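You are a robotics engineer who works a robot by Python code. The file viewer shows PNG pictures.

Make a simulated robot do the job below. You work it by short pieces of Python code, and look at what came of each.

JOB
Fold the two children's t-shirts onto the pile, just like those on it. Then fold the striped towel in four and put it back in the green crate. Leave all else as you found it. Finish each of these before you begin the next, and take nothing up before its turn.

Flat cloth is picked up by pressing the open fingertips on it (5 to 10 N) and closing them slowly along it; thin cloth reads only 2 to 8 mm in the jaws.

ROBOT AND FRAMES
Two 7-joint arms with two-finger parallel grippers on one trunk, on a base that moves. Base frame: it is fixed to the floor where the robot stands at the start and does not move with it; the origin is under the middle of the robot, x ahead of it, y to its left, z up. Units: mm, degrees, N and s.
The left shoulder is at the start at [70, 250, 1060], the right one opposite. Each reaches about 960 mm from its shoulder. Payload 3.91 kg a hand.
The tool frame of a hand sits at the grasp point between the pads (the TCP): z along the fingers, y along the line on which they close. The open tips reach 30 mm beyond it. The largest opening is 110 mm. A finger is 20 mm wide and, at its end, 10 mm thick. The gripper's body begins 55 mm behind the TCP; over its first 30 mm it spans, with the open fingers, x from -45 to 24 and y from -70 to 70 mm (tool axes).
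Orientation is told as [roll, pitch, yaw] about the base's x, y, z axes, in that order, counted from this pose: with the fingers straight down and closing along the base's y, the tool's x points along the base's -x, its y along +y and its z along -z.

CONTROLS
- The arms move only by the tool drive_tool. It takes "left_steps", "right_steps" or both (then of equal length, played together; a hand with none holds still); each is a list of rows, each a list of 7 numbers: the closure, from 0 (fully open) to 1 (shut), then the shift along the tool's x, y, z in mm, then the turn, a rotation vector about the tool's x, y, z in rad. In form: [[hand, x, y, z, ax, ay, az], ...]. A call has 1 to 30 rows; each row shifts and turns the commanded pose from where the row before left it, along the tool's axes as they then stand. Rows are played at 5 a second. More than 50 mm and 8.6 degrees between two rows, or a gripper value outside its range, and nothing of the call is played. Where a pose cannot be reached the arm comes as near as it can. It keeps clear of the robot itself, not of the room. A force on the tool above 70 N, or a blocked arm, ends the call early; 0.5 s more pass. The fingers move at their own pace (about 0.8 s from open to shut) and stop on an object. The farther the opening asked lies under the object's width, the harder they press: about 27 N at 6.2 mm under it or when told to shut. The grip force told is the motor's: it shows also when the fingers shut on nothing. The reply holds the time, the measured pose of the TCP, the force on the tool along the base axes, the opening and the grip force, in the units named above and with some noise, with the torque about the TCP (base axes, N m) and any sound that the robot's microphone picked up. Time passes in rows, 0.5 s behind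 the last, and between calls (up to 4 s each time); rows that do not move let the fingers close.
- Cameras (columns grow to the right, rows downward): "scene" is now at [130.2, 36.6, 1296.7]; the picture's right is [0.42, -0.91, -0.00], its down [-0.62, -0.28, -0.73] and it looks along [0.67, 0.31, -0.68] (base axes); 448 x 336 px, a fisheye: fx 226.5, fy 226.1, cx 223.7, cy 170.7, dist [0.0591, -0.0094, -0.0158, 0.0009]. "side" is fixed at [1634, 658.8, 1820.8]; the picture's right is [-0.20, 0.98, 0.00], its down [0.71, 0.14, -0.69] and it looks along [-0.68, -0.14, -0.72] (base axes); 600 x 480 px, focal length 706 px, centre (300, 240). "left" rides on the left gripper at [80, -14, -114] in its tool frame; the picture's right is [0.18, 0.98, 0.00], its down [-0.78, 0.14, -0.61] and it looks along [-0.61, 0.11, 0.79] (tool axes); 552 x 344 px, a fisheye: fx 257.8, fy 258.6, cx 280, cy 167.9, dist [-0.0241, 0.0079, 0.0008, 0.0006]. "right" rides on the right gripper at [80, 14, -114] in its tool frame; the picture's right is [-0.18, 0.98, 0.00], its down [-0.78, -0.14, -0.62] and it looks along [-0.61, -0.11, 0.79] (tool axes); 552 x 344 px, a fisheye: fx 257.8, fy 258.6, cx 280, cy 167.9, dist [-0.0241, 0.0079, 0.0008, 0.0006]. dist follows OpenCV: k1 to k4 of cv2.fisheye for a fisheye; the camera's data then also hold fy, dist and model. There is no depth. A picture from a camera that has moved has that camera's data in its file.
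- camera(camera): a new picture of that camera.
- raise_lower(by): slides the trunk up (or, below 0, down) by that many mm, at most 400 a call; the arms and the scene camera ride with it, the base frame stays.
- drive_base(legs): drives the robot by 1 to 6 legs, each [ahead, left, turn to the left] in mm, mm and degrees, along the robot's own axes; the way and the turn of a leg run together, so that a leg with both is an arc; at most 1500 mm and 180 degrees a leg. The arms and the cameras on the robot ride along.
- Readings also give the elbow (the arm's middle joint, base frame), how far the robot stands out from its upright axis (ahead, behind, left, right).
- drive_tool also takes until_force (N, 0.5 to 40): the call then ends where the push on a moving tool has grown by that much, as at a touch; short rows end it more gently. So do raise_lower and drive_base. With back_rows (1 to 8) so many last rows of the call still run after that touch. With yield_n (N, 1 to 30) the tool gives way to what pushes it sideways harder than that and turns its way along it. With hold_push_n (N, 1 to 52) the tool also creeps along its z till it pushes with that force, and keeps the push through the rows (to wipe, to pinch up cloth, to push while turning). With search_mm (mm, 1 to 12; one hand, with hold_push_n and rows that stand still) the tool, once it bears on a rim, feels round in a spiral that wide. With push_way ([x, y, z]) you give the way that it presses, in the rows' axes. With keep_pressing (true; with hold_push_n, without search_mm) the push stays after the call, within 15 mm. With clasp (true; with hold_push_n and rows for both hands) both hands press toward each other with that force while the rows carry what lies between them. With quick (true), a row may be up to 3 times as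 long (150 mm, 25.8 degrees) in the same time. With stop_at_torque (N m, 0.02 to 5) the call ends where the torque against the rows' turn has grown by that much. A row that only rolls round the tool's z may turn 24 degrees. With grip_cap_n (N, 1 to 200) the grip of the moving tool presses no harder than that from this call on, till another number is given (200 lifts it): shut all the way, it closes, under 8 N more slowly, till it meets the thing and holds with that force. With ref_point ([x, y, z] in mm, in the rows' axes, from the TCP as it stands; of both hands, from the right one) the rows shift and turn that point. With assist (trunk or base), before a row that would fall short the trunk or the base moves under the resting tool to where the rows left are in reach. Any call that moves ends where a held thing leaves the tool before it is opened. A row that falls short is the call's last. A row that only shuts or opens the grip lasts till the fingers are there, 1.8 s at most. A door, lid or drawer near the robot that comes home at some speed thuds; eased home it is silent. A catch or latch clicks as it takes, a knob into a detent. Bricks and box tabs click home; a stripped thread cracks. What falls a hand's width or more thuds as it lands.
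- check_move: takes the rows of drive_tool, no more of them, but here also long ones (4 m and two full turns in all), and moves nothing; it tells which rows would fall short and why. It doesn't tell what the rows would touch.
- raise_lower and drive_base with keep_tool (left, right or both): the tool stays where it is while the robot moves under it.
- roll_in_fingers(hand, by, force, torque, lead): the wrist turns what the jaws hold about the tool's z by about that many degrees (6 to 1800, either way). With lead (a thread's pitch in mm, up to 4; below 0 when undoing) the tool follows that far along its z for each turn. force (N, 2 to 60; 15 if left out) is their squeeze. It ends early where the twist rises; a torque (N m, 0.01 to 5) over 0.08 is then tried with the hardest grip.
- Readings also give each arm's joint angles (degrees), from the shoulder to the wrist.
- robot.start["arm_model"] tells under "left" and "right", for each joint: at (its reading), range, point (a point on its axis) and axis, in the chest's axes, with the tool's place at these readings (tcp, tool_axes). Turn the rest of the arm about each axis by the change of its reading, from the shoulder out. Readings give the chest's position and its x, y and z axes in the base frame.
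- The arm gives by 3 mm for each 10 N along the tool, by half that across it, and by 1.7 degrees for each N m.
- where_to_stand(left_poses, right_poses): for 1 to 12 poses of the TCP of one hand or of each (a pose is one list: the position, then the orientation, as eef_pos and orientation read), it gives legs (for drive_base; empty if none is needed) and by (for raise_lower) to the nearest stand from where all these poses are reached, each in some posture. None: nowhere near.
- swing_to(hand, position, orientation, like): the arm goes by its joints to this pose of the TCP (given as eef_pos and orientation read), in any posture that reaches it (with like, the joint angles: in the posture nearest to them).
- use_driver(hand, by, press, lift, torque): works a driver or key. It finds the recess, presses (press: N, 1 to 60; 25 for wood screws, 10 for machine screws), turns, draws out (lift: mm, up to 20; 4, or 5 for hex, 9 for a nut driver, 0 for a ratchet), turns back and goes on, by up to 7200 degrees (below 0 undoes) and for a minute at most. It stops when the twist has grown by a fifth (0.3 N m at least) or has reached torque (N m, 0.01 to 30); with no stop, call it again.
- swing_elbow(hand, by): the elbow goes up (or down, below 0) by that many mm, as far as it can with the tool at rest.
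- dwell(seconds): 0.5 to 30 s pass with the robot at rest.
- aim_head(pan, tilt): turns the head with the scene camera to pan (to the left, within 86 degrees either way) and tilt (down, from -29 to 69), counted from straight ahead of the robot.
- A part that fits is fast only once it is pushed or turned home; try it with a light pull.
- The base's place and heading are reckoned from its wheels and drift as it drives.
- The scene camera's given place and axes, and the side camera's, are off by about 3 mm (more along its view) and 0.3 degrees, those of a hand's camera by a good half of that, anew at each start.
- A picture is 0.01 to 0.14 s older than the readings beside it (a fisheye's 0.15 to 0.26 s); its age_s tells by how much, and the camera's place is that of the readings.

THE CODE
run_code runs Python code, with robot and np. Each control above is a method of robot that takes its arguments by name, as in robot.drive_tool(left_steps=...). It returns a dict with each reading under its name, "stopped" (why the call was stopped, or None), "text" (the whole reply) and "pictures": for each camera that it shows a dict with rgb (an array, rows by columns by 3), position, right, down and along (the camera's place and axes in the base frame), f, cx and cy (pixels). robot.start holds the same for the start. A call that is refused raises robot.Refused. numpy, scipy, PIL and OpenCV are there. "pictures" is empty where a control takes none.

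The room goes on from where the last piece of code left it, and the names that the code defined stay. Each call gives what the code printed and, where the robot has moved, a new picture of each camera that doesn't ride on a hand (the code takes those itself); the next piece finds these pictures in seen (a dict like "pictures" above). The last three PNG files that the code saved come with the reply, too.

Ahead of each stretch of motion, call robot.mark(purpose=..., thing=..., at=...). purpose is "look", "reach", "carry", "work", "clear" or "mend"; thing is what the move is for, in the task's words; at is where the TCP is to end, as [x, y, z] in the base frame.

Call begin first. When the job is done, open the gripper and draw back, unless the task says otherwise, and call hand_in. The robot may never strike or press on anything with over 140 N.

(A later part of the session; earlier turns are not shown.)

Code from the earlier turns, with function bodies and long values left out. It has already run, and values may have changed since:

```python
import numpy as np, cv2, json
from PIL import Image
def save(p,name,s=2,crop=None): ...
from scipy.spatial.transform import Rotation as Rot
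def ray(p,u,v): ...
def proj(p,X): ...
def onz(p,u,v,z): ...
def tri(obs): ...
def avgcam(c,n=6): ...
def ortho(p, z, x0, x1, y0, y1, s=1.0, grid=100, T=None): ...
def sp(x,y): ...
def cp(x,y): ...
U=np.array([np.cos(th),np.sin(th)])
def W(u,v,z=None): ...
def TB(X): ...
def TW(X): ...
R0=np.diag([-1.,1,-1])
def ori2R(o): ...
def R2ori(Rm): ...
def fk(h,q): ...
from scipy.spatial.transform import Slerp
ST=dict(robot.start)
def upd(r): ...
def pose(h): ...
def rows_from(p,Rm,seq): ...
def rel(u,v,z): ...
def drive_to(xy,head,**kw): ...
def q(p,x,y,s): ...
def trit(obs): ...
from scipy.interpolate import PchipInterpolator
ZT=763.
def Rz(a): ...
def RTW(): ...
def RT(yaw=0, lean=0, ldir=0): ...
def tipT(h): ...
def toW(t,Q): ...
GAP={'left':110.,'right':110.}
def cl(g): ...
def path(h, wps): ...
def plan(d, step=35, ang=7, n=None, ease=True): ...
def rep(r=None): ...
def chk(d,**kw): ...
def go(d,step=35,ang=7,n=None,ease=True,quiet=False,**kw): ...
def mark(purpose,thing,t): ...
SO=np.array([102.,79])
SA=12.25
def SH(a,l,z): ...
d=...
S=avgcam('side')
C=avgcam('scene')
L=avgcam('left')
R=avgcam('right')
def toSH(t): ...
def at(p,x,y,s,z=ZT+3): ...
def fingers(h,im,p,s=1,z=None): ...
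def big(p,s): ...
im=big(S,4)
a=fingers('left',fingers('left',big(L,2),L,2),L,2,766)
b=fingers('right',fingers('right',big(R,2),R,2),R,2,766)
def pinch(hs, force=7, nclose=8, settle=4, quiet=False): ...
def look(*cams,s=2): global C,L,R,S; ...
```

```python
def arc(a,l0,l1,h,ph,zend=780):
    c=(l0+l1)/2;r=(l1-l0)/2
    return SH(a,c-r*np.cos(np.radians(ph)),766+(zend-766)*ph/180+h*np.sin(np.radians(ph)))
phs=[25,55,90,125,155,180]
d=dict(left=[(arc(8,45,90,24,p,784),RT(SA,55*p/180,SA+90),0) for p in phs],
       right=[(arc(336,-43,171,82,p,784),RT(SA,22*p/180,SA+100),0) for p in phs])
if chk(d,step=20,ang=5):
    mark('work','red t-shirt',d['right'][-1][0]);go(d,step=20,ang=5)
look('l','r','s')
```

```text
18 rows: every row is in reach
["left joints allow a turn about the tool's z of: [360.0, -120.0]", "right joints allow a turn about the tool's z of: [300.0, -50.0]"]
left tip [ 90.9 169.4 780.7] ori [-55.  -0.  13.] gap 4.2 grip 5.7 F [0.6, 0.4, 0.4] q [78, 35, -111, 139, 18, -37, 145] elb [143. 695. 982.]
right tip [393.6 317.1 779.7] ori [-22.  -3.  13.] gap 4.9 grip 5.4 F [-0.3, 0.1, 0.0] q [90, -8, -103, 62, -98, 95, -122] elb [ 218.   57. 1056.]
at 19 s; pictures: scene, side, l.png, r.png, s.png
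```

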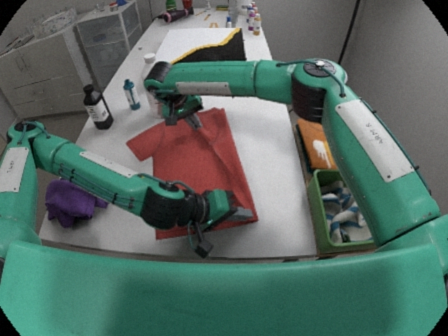

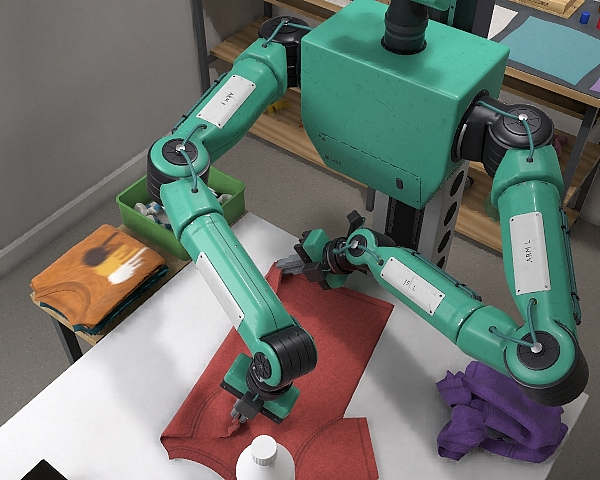

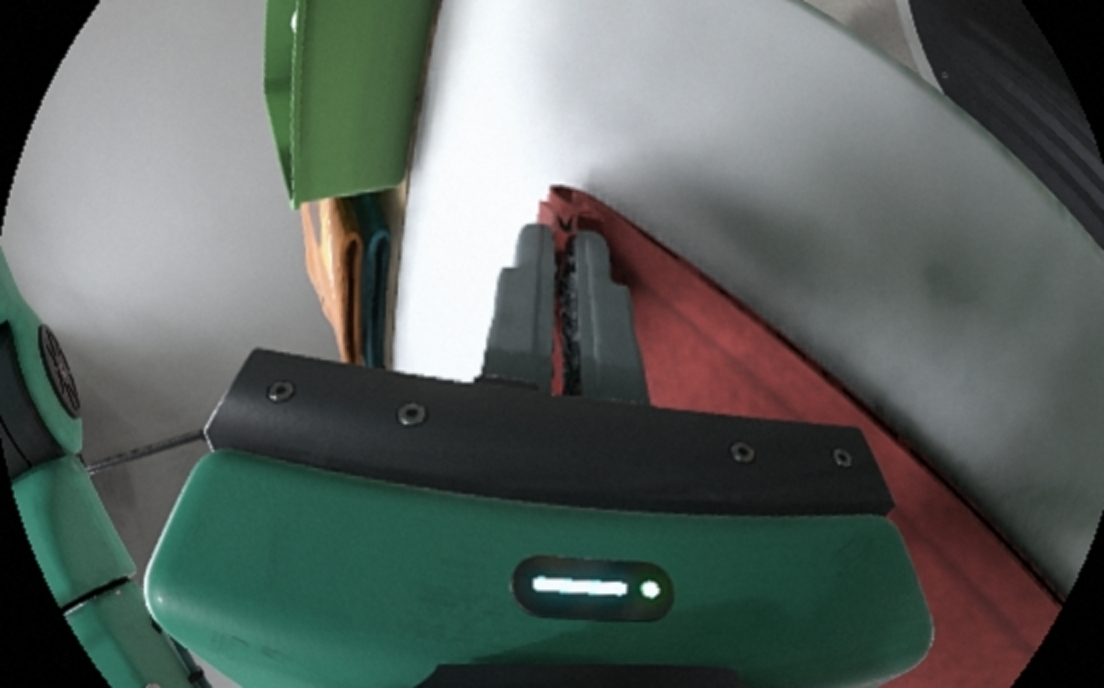

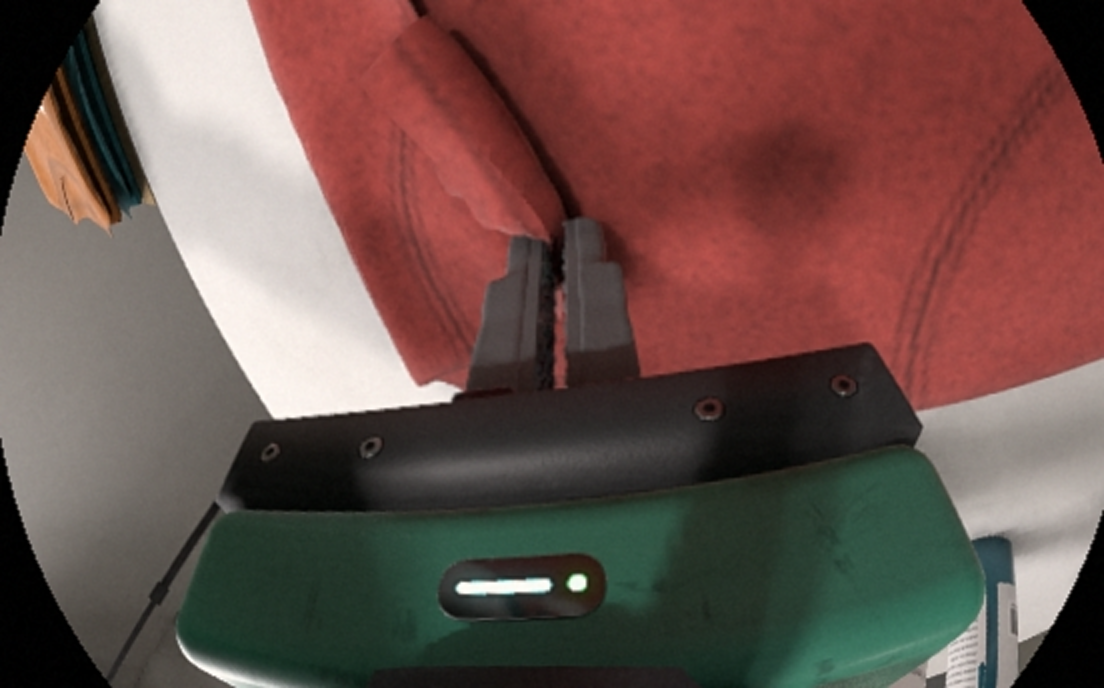

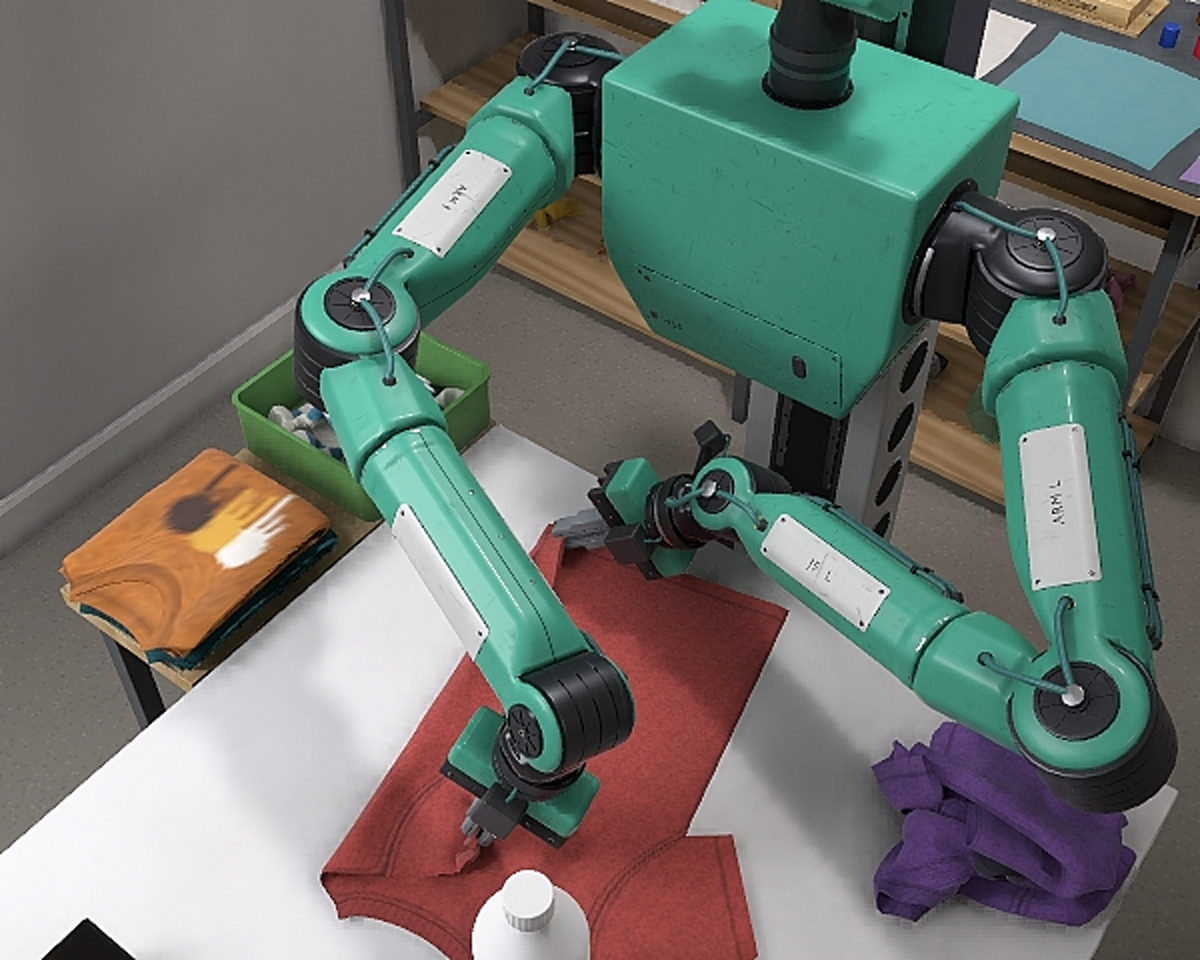

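```python
def TS(X):
    c,s=np.cos(np.radians(SA)),np.sin(np.radians(SA))
    return TW(np.stack([SO[0]+X[...,0]*c-X[...,1]*s,SO[1]+X[...,0]*s+X[...,1]*c,X[...,2]],-1))
C=avgcam('scene')
a=ortho(S,767,-50,500,-50,450,1.5,50,TS);b=ortho(C,767,-50,500,-50,450,1.5,50,TS)
Image.fromarray(np.hstack([a,b])).save('o.png')
```

```text
at 19 s; pictures: o.png
```

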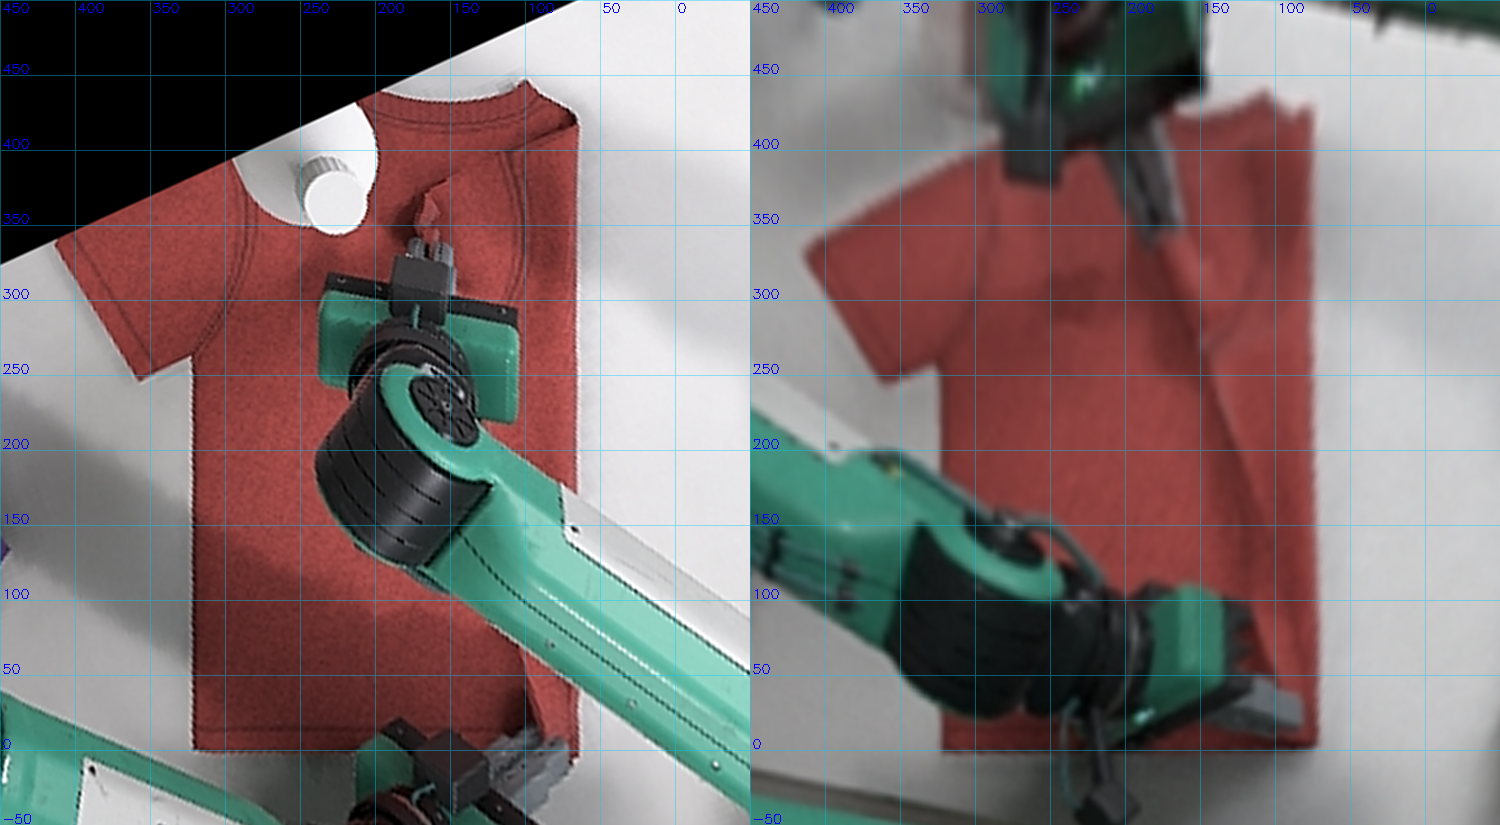

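```python
d=dict(left=[(SH(8,88,790),RT(SA,55,SA+90),26),(SH(8,135,792),RT(SA,50,SA+90),30),(SH(30,190,850),RT(SA,30,SA+90),42)],
       right=[(SH(336,176,781),RT(SA,20,SA+100),24),(SH(325,222,780),RT(SA,15,SA+120),28),(SH(290,222,850),RT(SA,8,SA+150),42)])
if chk(d,step=20,ang=6):
    mark('clear','red t-shirt',d['right'][-1][0]);go(d,step=20,ang=6)
look('l','r','s')
```

```text
9 rows: left hand would fall short: row 5, 6, 7, 8 (row 5: joint 4 at its end (1 is at the shoulder); short by 11.0 mm and 3.0 degrees; the last pose is in reach with the trunk moved by 50.0 mm; with assist the robot looks for a place from which the rows are in reach)
at 19 s; pictures: scene, side, l.png, r.png, s.png
```

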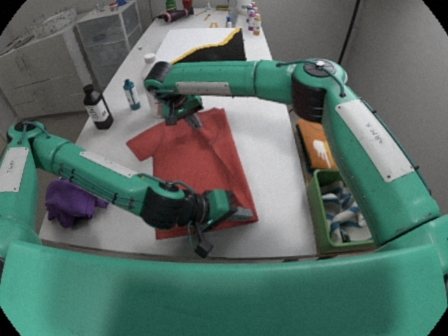

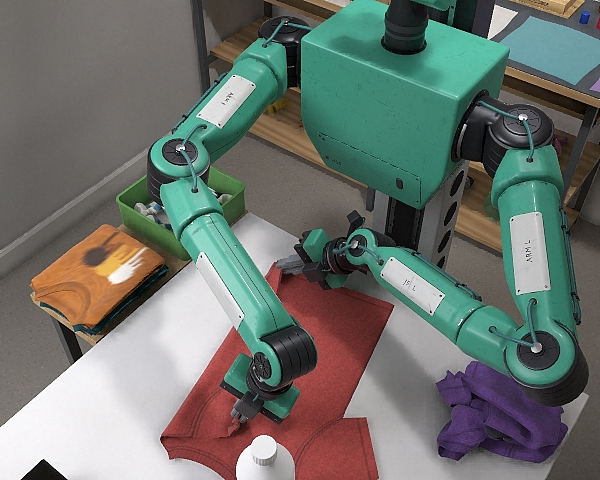

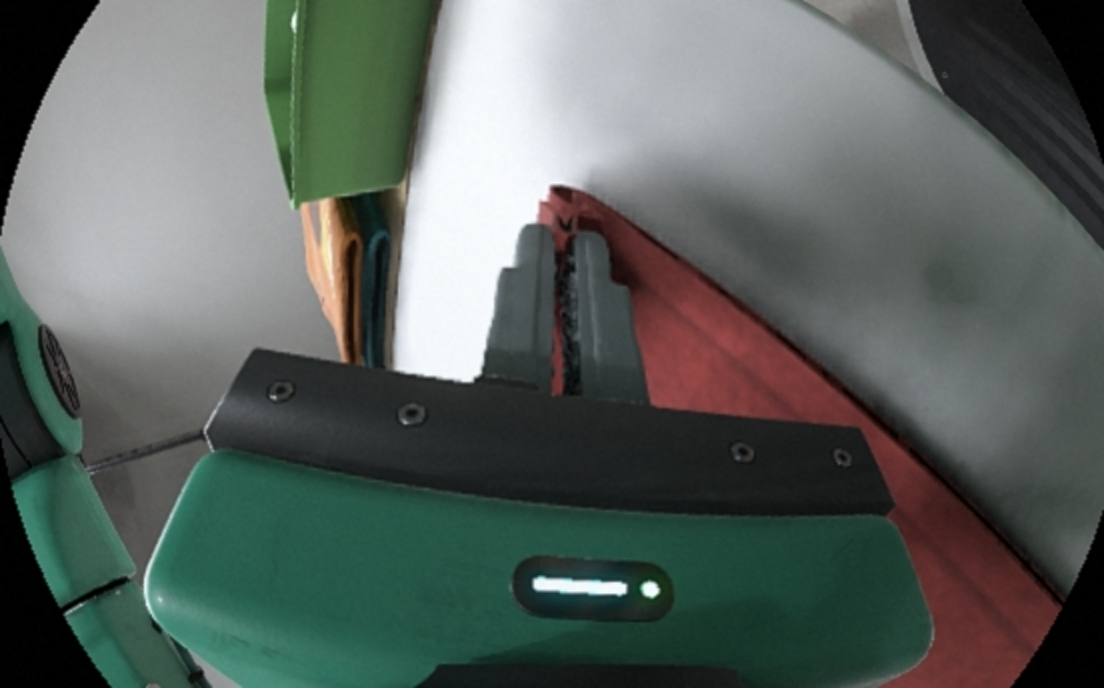

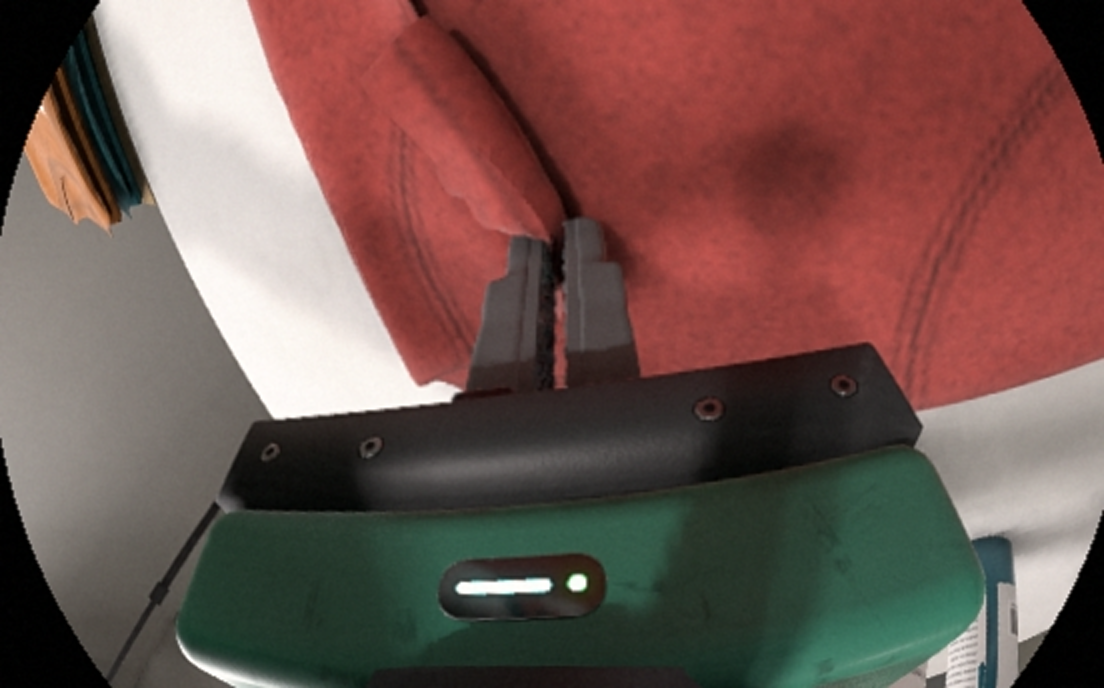

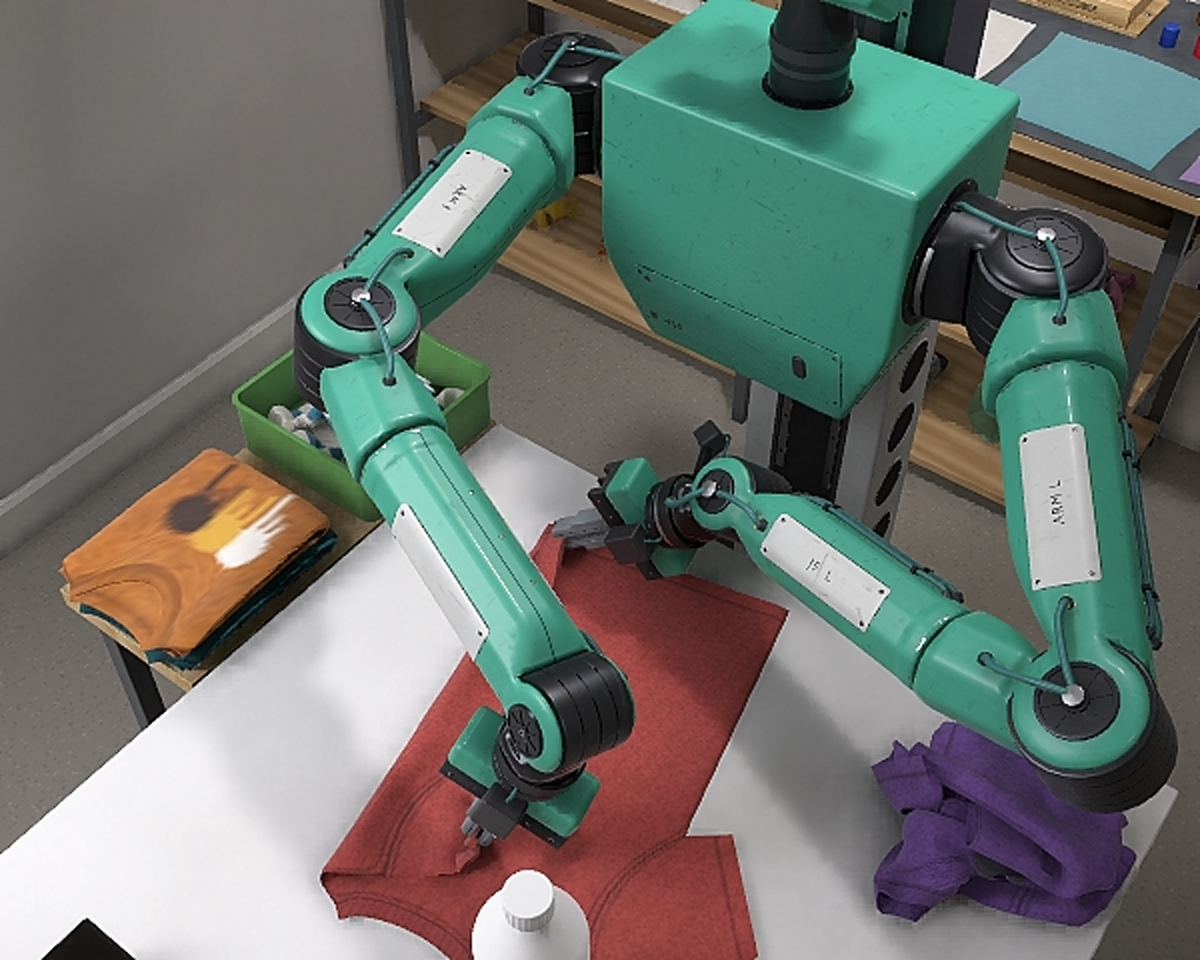

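```python
d=dict(left=[(SH(8,90,788),RT(SA,50,SA+90),24),(SH(12,135,785),RT(SA,28,SA+80),28),(SH(60,190,850),RT(SA,12,SA+80),42)],
       right=[(SH(336,176,781),RT(SA,20,SA+100),24),(SH(325,222,780),RT(SA,15,SA+120),28),(SH(300,215,850),RT(SA,8,SA+150),42)])
if chk(d,step=20,ang=6):
    mark('clear','red t-shirt',d['right'][-1][0]);go(d,step=20,ang=6)
    look('l','r','s')
```

```text
11 rows: every row is in reach
["left joints allow a turn about the tool's z of: [280.0, -100.0]", "right joints allow a turn about the tool's z of: [290.0, -50.0]"]
left tip [120.2 277.4 850.4] ori [-12.   2.  12.] gap 41.0 grip 0.0 F [0.1, 0.0, -0.3] q [125, 25, -123, 134, 101, -46, 108] elb [ 122.  637. 1262.]
right tip [348.5 352.4 849.9] ori [-4. -7. 13.] gap 40.7 grip 0.2 F [-0.1, -0.1, -0.2] q [93, 0, -93, 78, -95, 89, -113] elb [ 225.    3. 1081.]
at 22 s; pictures: scene, side, l.png, r.png, s.png
```

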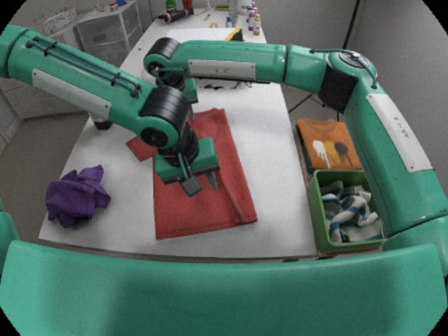

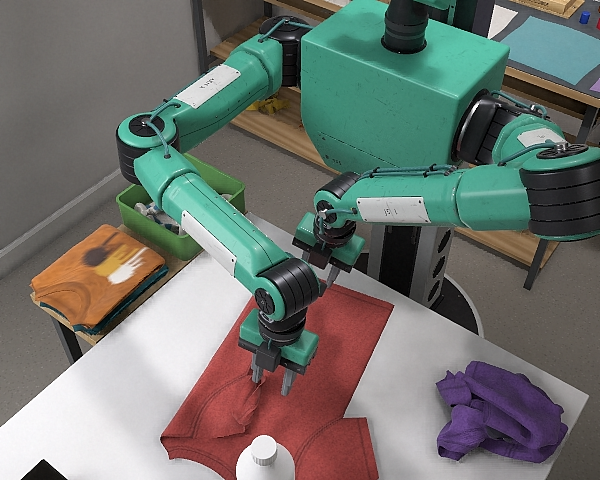

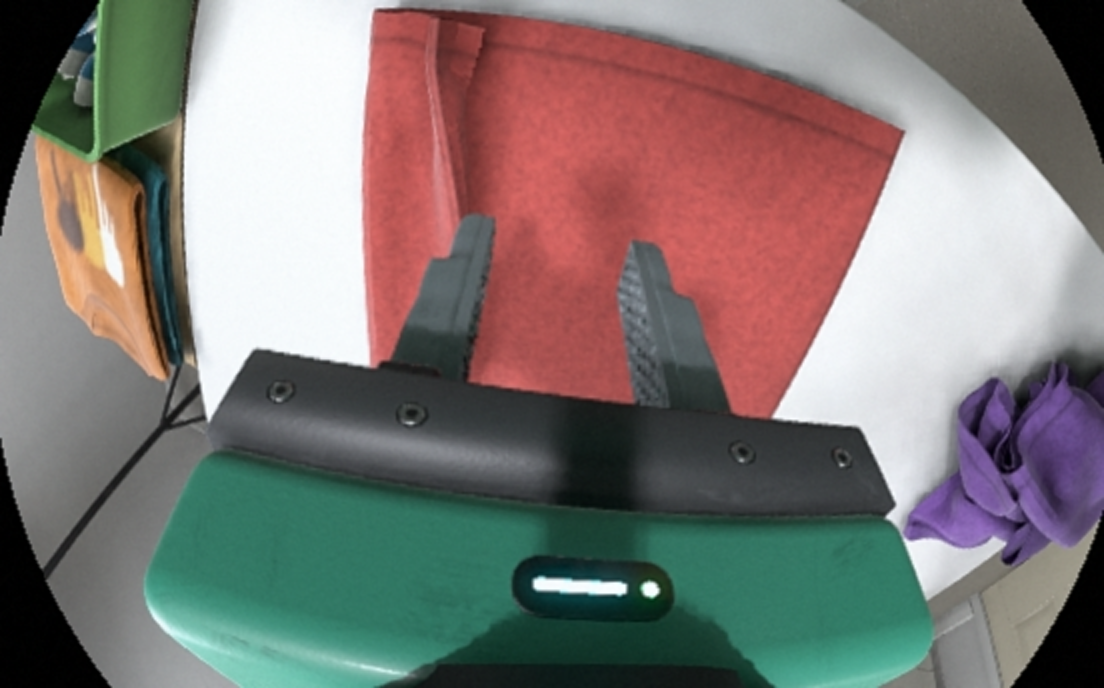

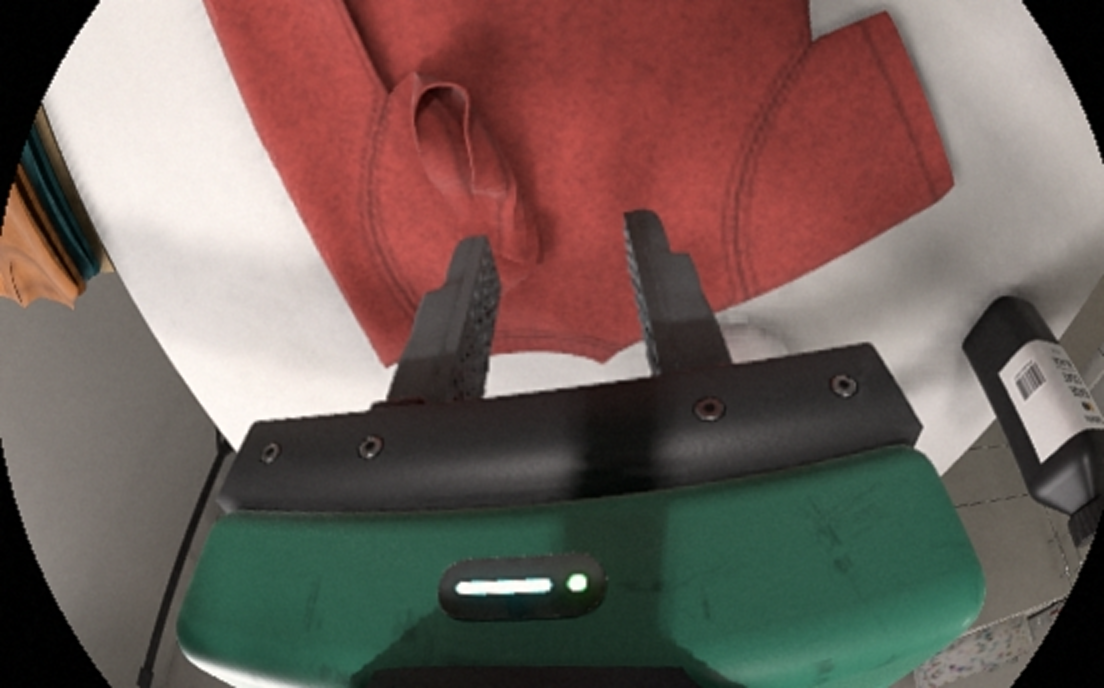

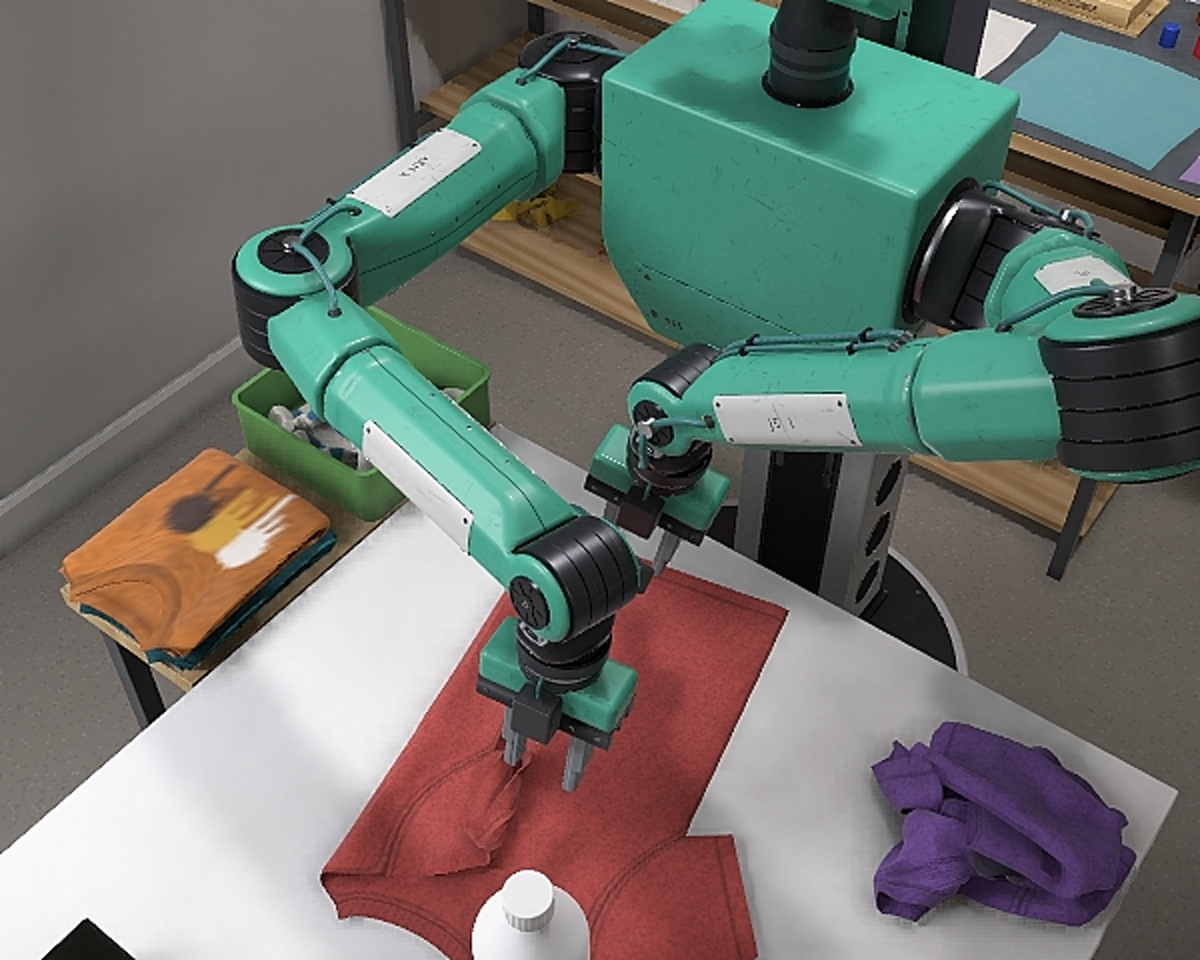

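```python
C=avgcam('scene');S=avgcam('side',8);L=avgcam('left',8);R=avgcam('right',8)
save(S,'s.png',7,(190,340,310,460))
a=ortho(R,772,200,450,50,270,3,25,TS);b=ortho(S,772,200,450,50,270,3,25,TS)
Image.fromarray(np.hstack([a,b])).save('o.png')
a=ortho(L,770,-25,250,50,250,3,25,TS);b=ortho(C,770,-25,250,50,250,3,25,TS)
Image.fromarray(np.hstack([a,b])).save('o2.png')
```

```text
at 22 s; pictures: s.png, o.png, o2.png
```

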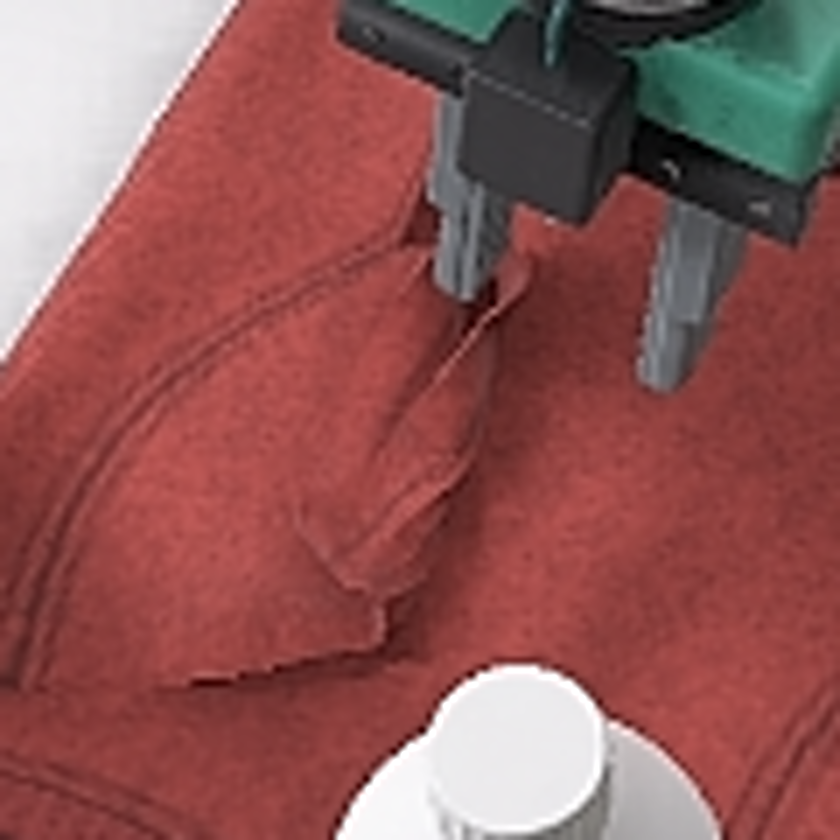

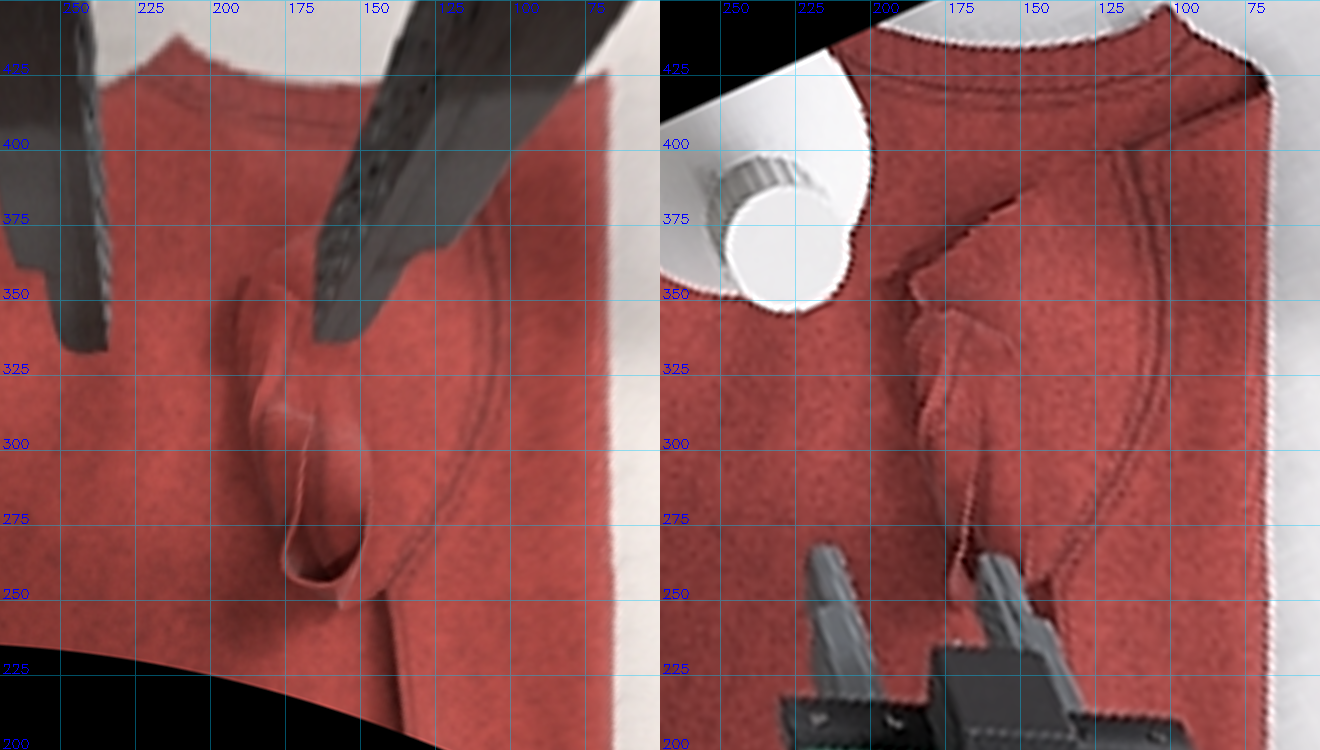

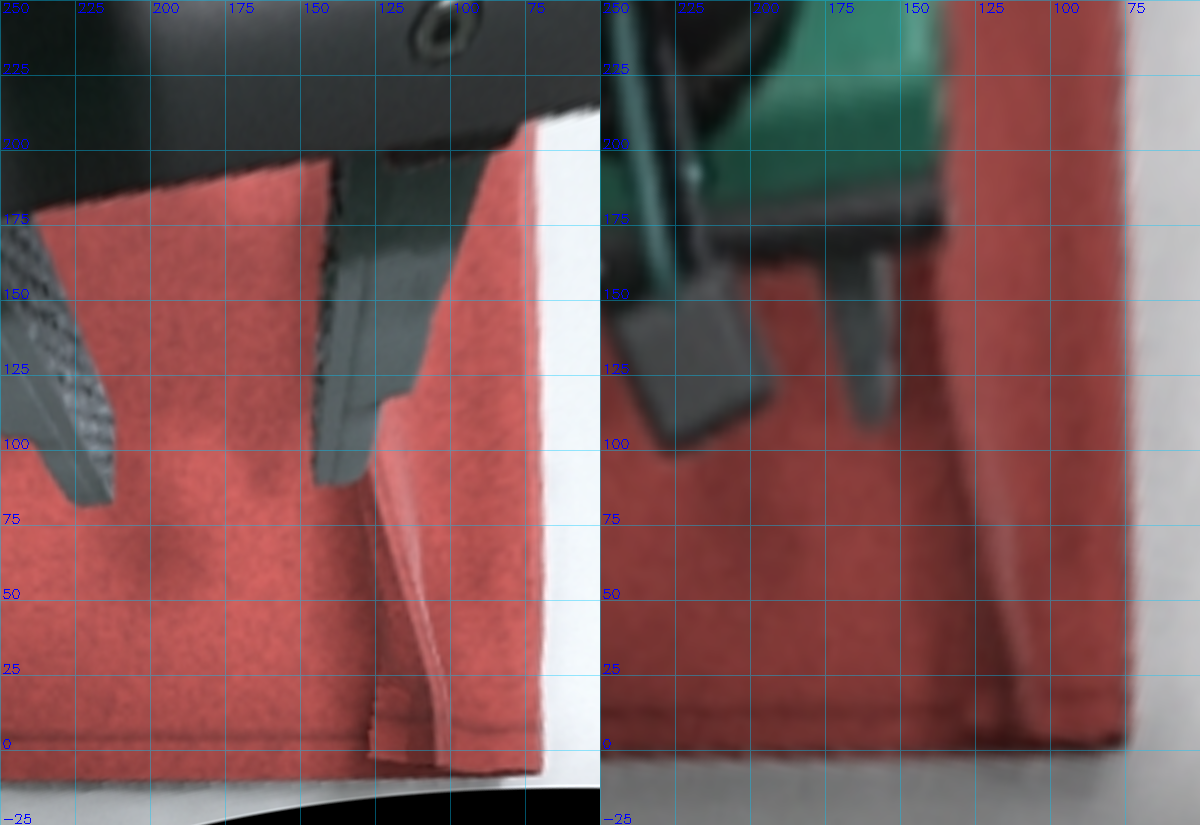

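```python
d=dict(left=[(SH(40,110,810),RT(SA-25),24),(SH(32,86,772),RT(SA-60),24),(SH(32,100,768.5),RT(SA-62),24),(SH(32,150,768),RT(SA-62),24),(SH(55,200,830),RT(SA-50),30)],
       right=[(SH(310,140,820),RT(SA-55),44),(SH(313,122,777),RT(SA-100),44),(SH(308,145,773),RT(SA-105),44),(SH(288,228,772),RT(SA-105),44),(SH(265,240,840),RT(SA-100),44)])
if chk(d,step=22,ang=8):
    mark('work','red t-shirt',d['right'][-1][0]);go(d,step=22,ang=8)
    look('l','r','s')
```

```text
31 rows: every row is in reach
["left joints allow a turn about the tool's z of: [230.0, -150.0]", "right joints allow a turn about the tool's z of: [180.0, -160.0]"]
left tip [113.8 287.  829.6] ori [  0.   0. -37.] gap 30.0 grip 0.1 F [0.3, 0.0, -0.1] q [122, 19, -121, 132, 102, -57, 63] elb [ 146.  595. 1253.]
right tip [310.7 371.7 839.8] ori [ -0.   0. -88.] gap 43.7 grip 0.1 F [-0.1, -0.2, -0.1] q [89, -1, -89, 79, -91, 91, -12] elb [ 225.    8. 1056.]
at 30 s; pictures: scene, side, l.png, r.png, s.png
```

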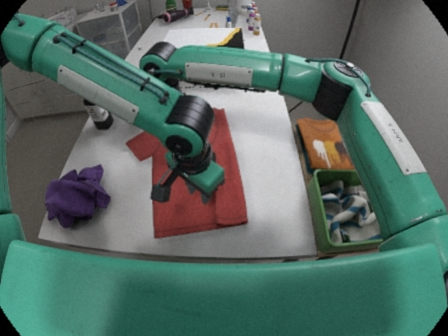

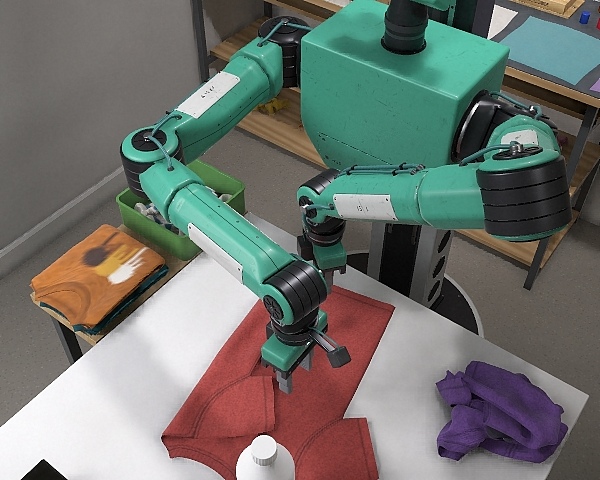

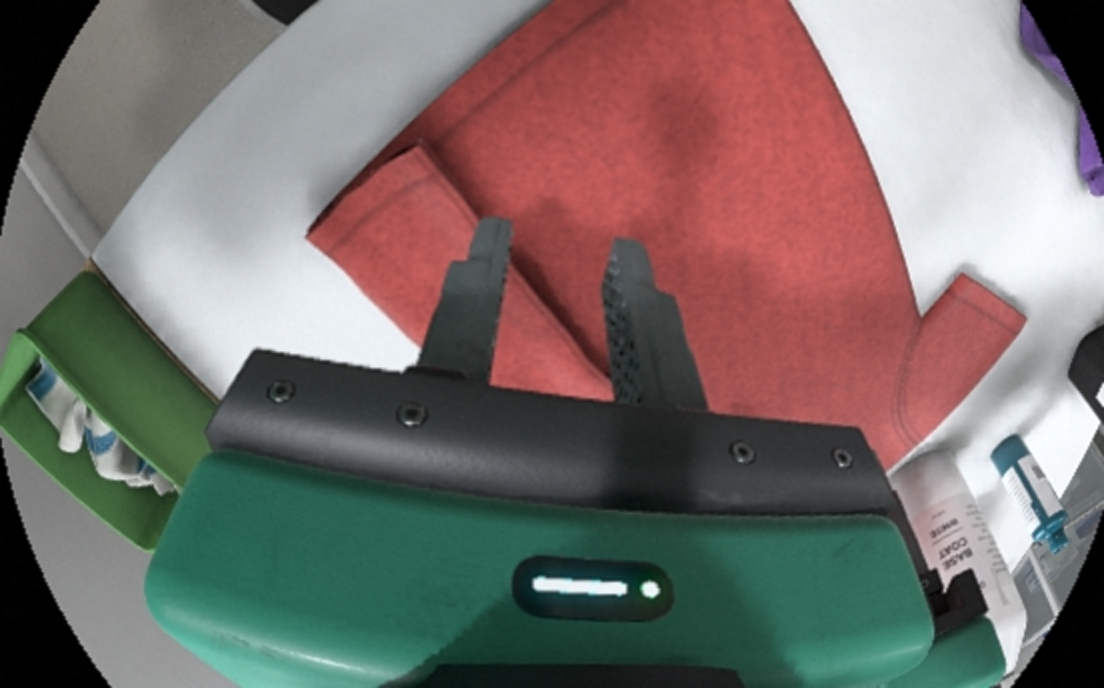

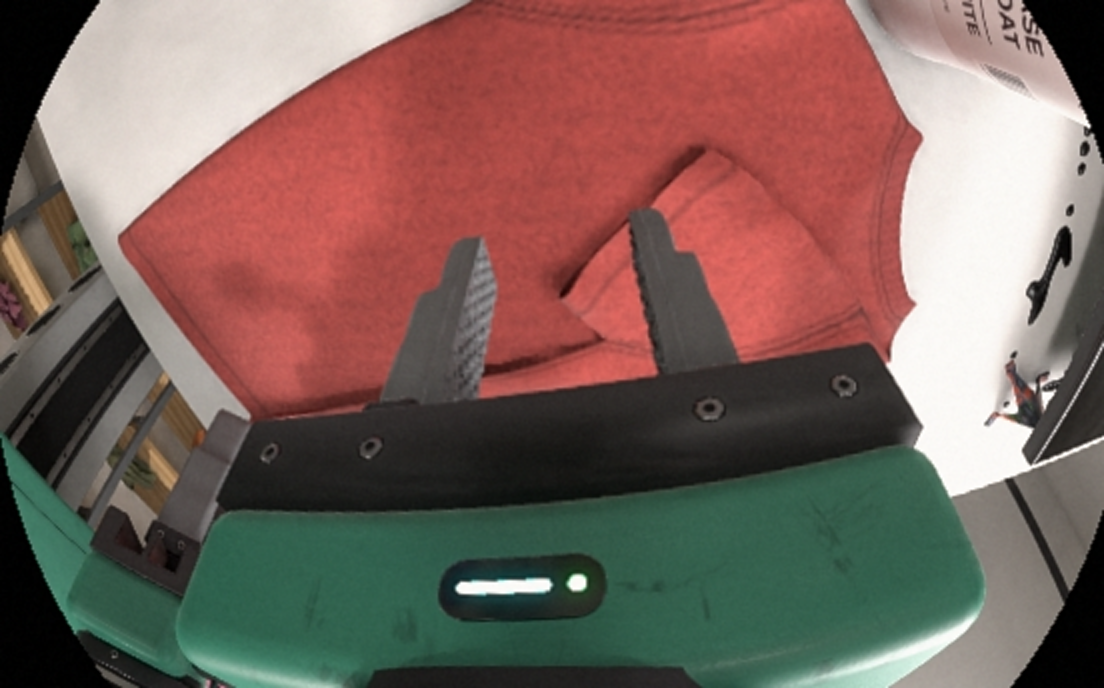

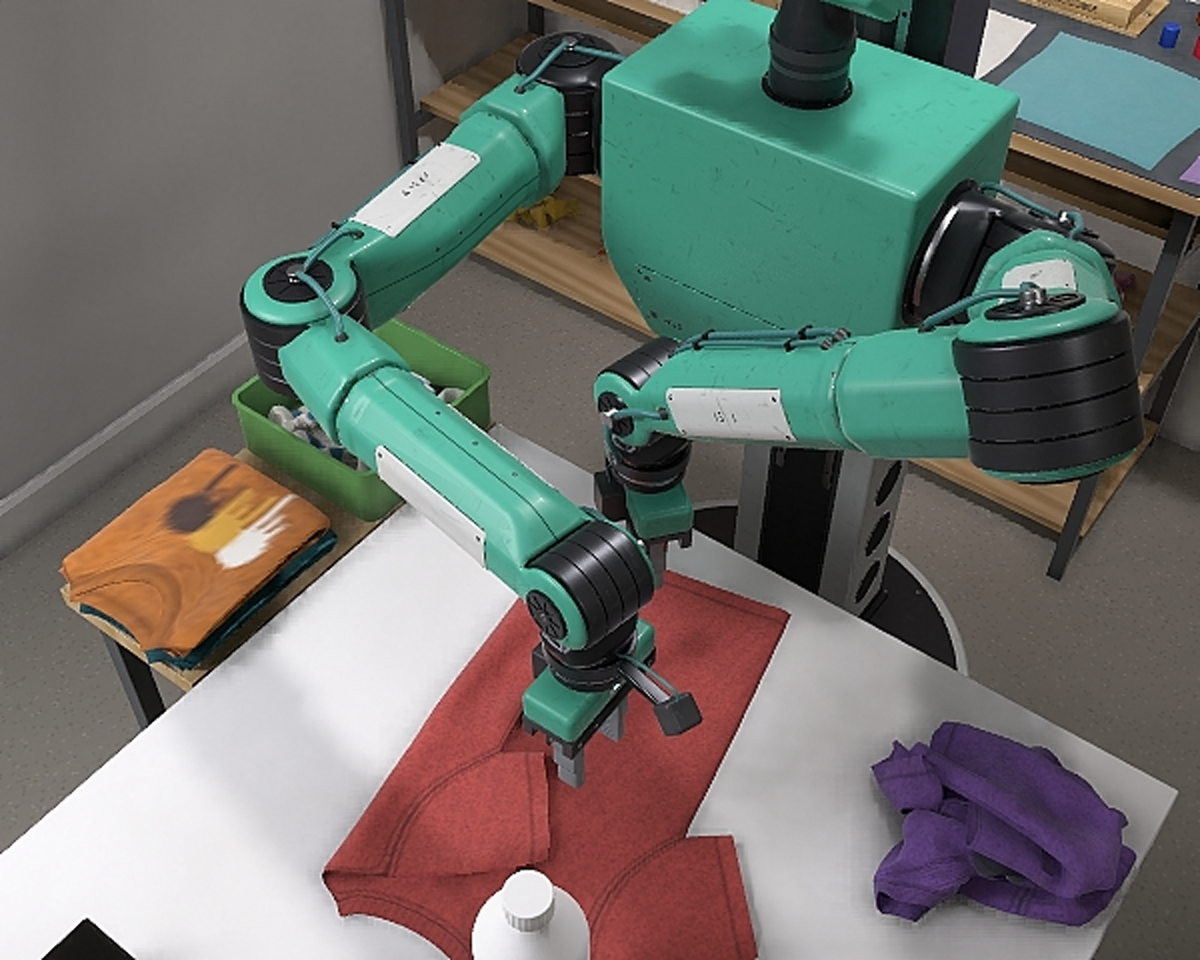

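```python
C=avgcam('scene')
a=ortho(S,767,-50,500,0,450,1.2,50,TS);b=ortho(C,767,-50,500,0,450,1.2,50,TS);c=ortho(L,767,-50,500,0,450,1.2,50,TS)
Image.fromarray(np.hstack([a,b,c])).save('o.png')
```

```text
at 30 s; pictures: o.png
```

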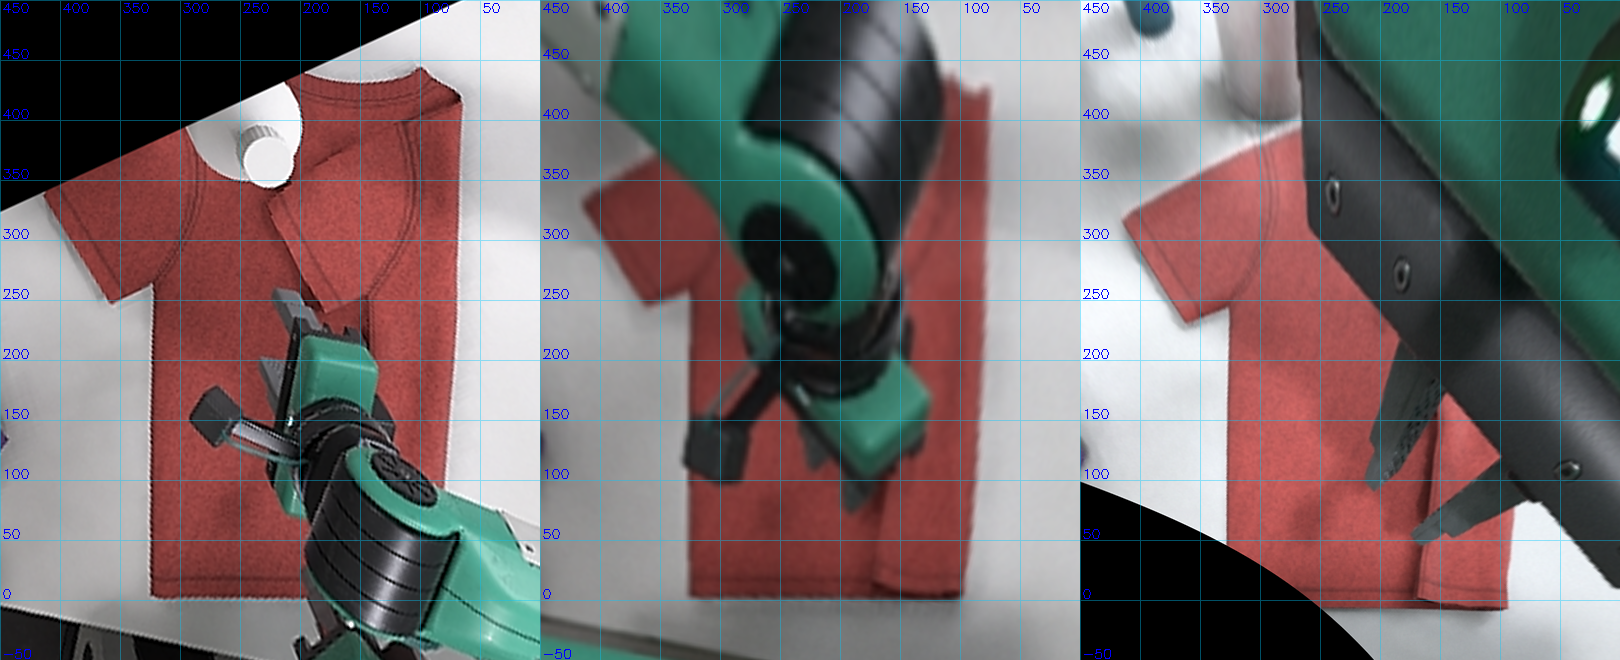

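```python
d=dict(left=[(SH(34,150,785),RT(SA-62),24),(SH(30,143,766.5),RT(SA-62),24),(SH(30,125,766.5),RT(SA-62),24),(SH(28,103,766.5),RT(SA-62),24),(SH(30,103,785),RT(SA-62),24),(SH(70,210,860),RT(SA-62),28)],
       right=[(SH(275,200,860),RT(SA-100),40),(SH(278,180,865),RT(SA-100),38),(SH(280,160,870),RT(SA-100),36),(SH(280,140,875),RT(SA-100),34),(SH(280,120,880),RT(SA-100),32),(SH(270,40,890),RT(SA-95),28)])
if chk(d,step=18,ang=8):
    mark('mend','red t-shirt',d['left'][3][0]);go(d,step=18,ang=8)
    look('l','c','s')
    a=ortho(S,767,-50,500,0,450,1.2,50,TS);b=ortho(C,767,-50,500,0,450,1.2,50,TS);c=ortho(L,767,-50,500,0,450,1.2,50,TS)
    Image.fromarray(np.hstack([a,b,c])).save('o.png');save(L,'l.png',2)
```

```text
19 rows: every row is in reach
["left joints allow a turn about the tool's z of: [220.0, -160.0]", "right joints allow a turn about the tool's z of: [200.0, -140.0]"]
left tip [125.  298.8 860.1] ori [  0.   0. -50.] gap 27.4 grip 0.1 F [0.1, 0.1, 0.0] q [122, 24, -118, 132, 105, -62, 46] elb [ 133.  627. 1253.]
right tip [357.1 173.6 889.4] ori [ -0.  -0. -83.] gap 28.5 grip 0.0 F [0.1, 0.0, 0.1] q [92, 24, -86, 92, -88, 95, -28] elb [ 201. -162. 1078.]
at 35 s; pictures: scene, side, s.png, o.png, l.png
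```

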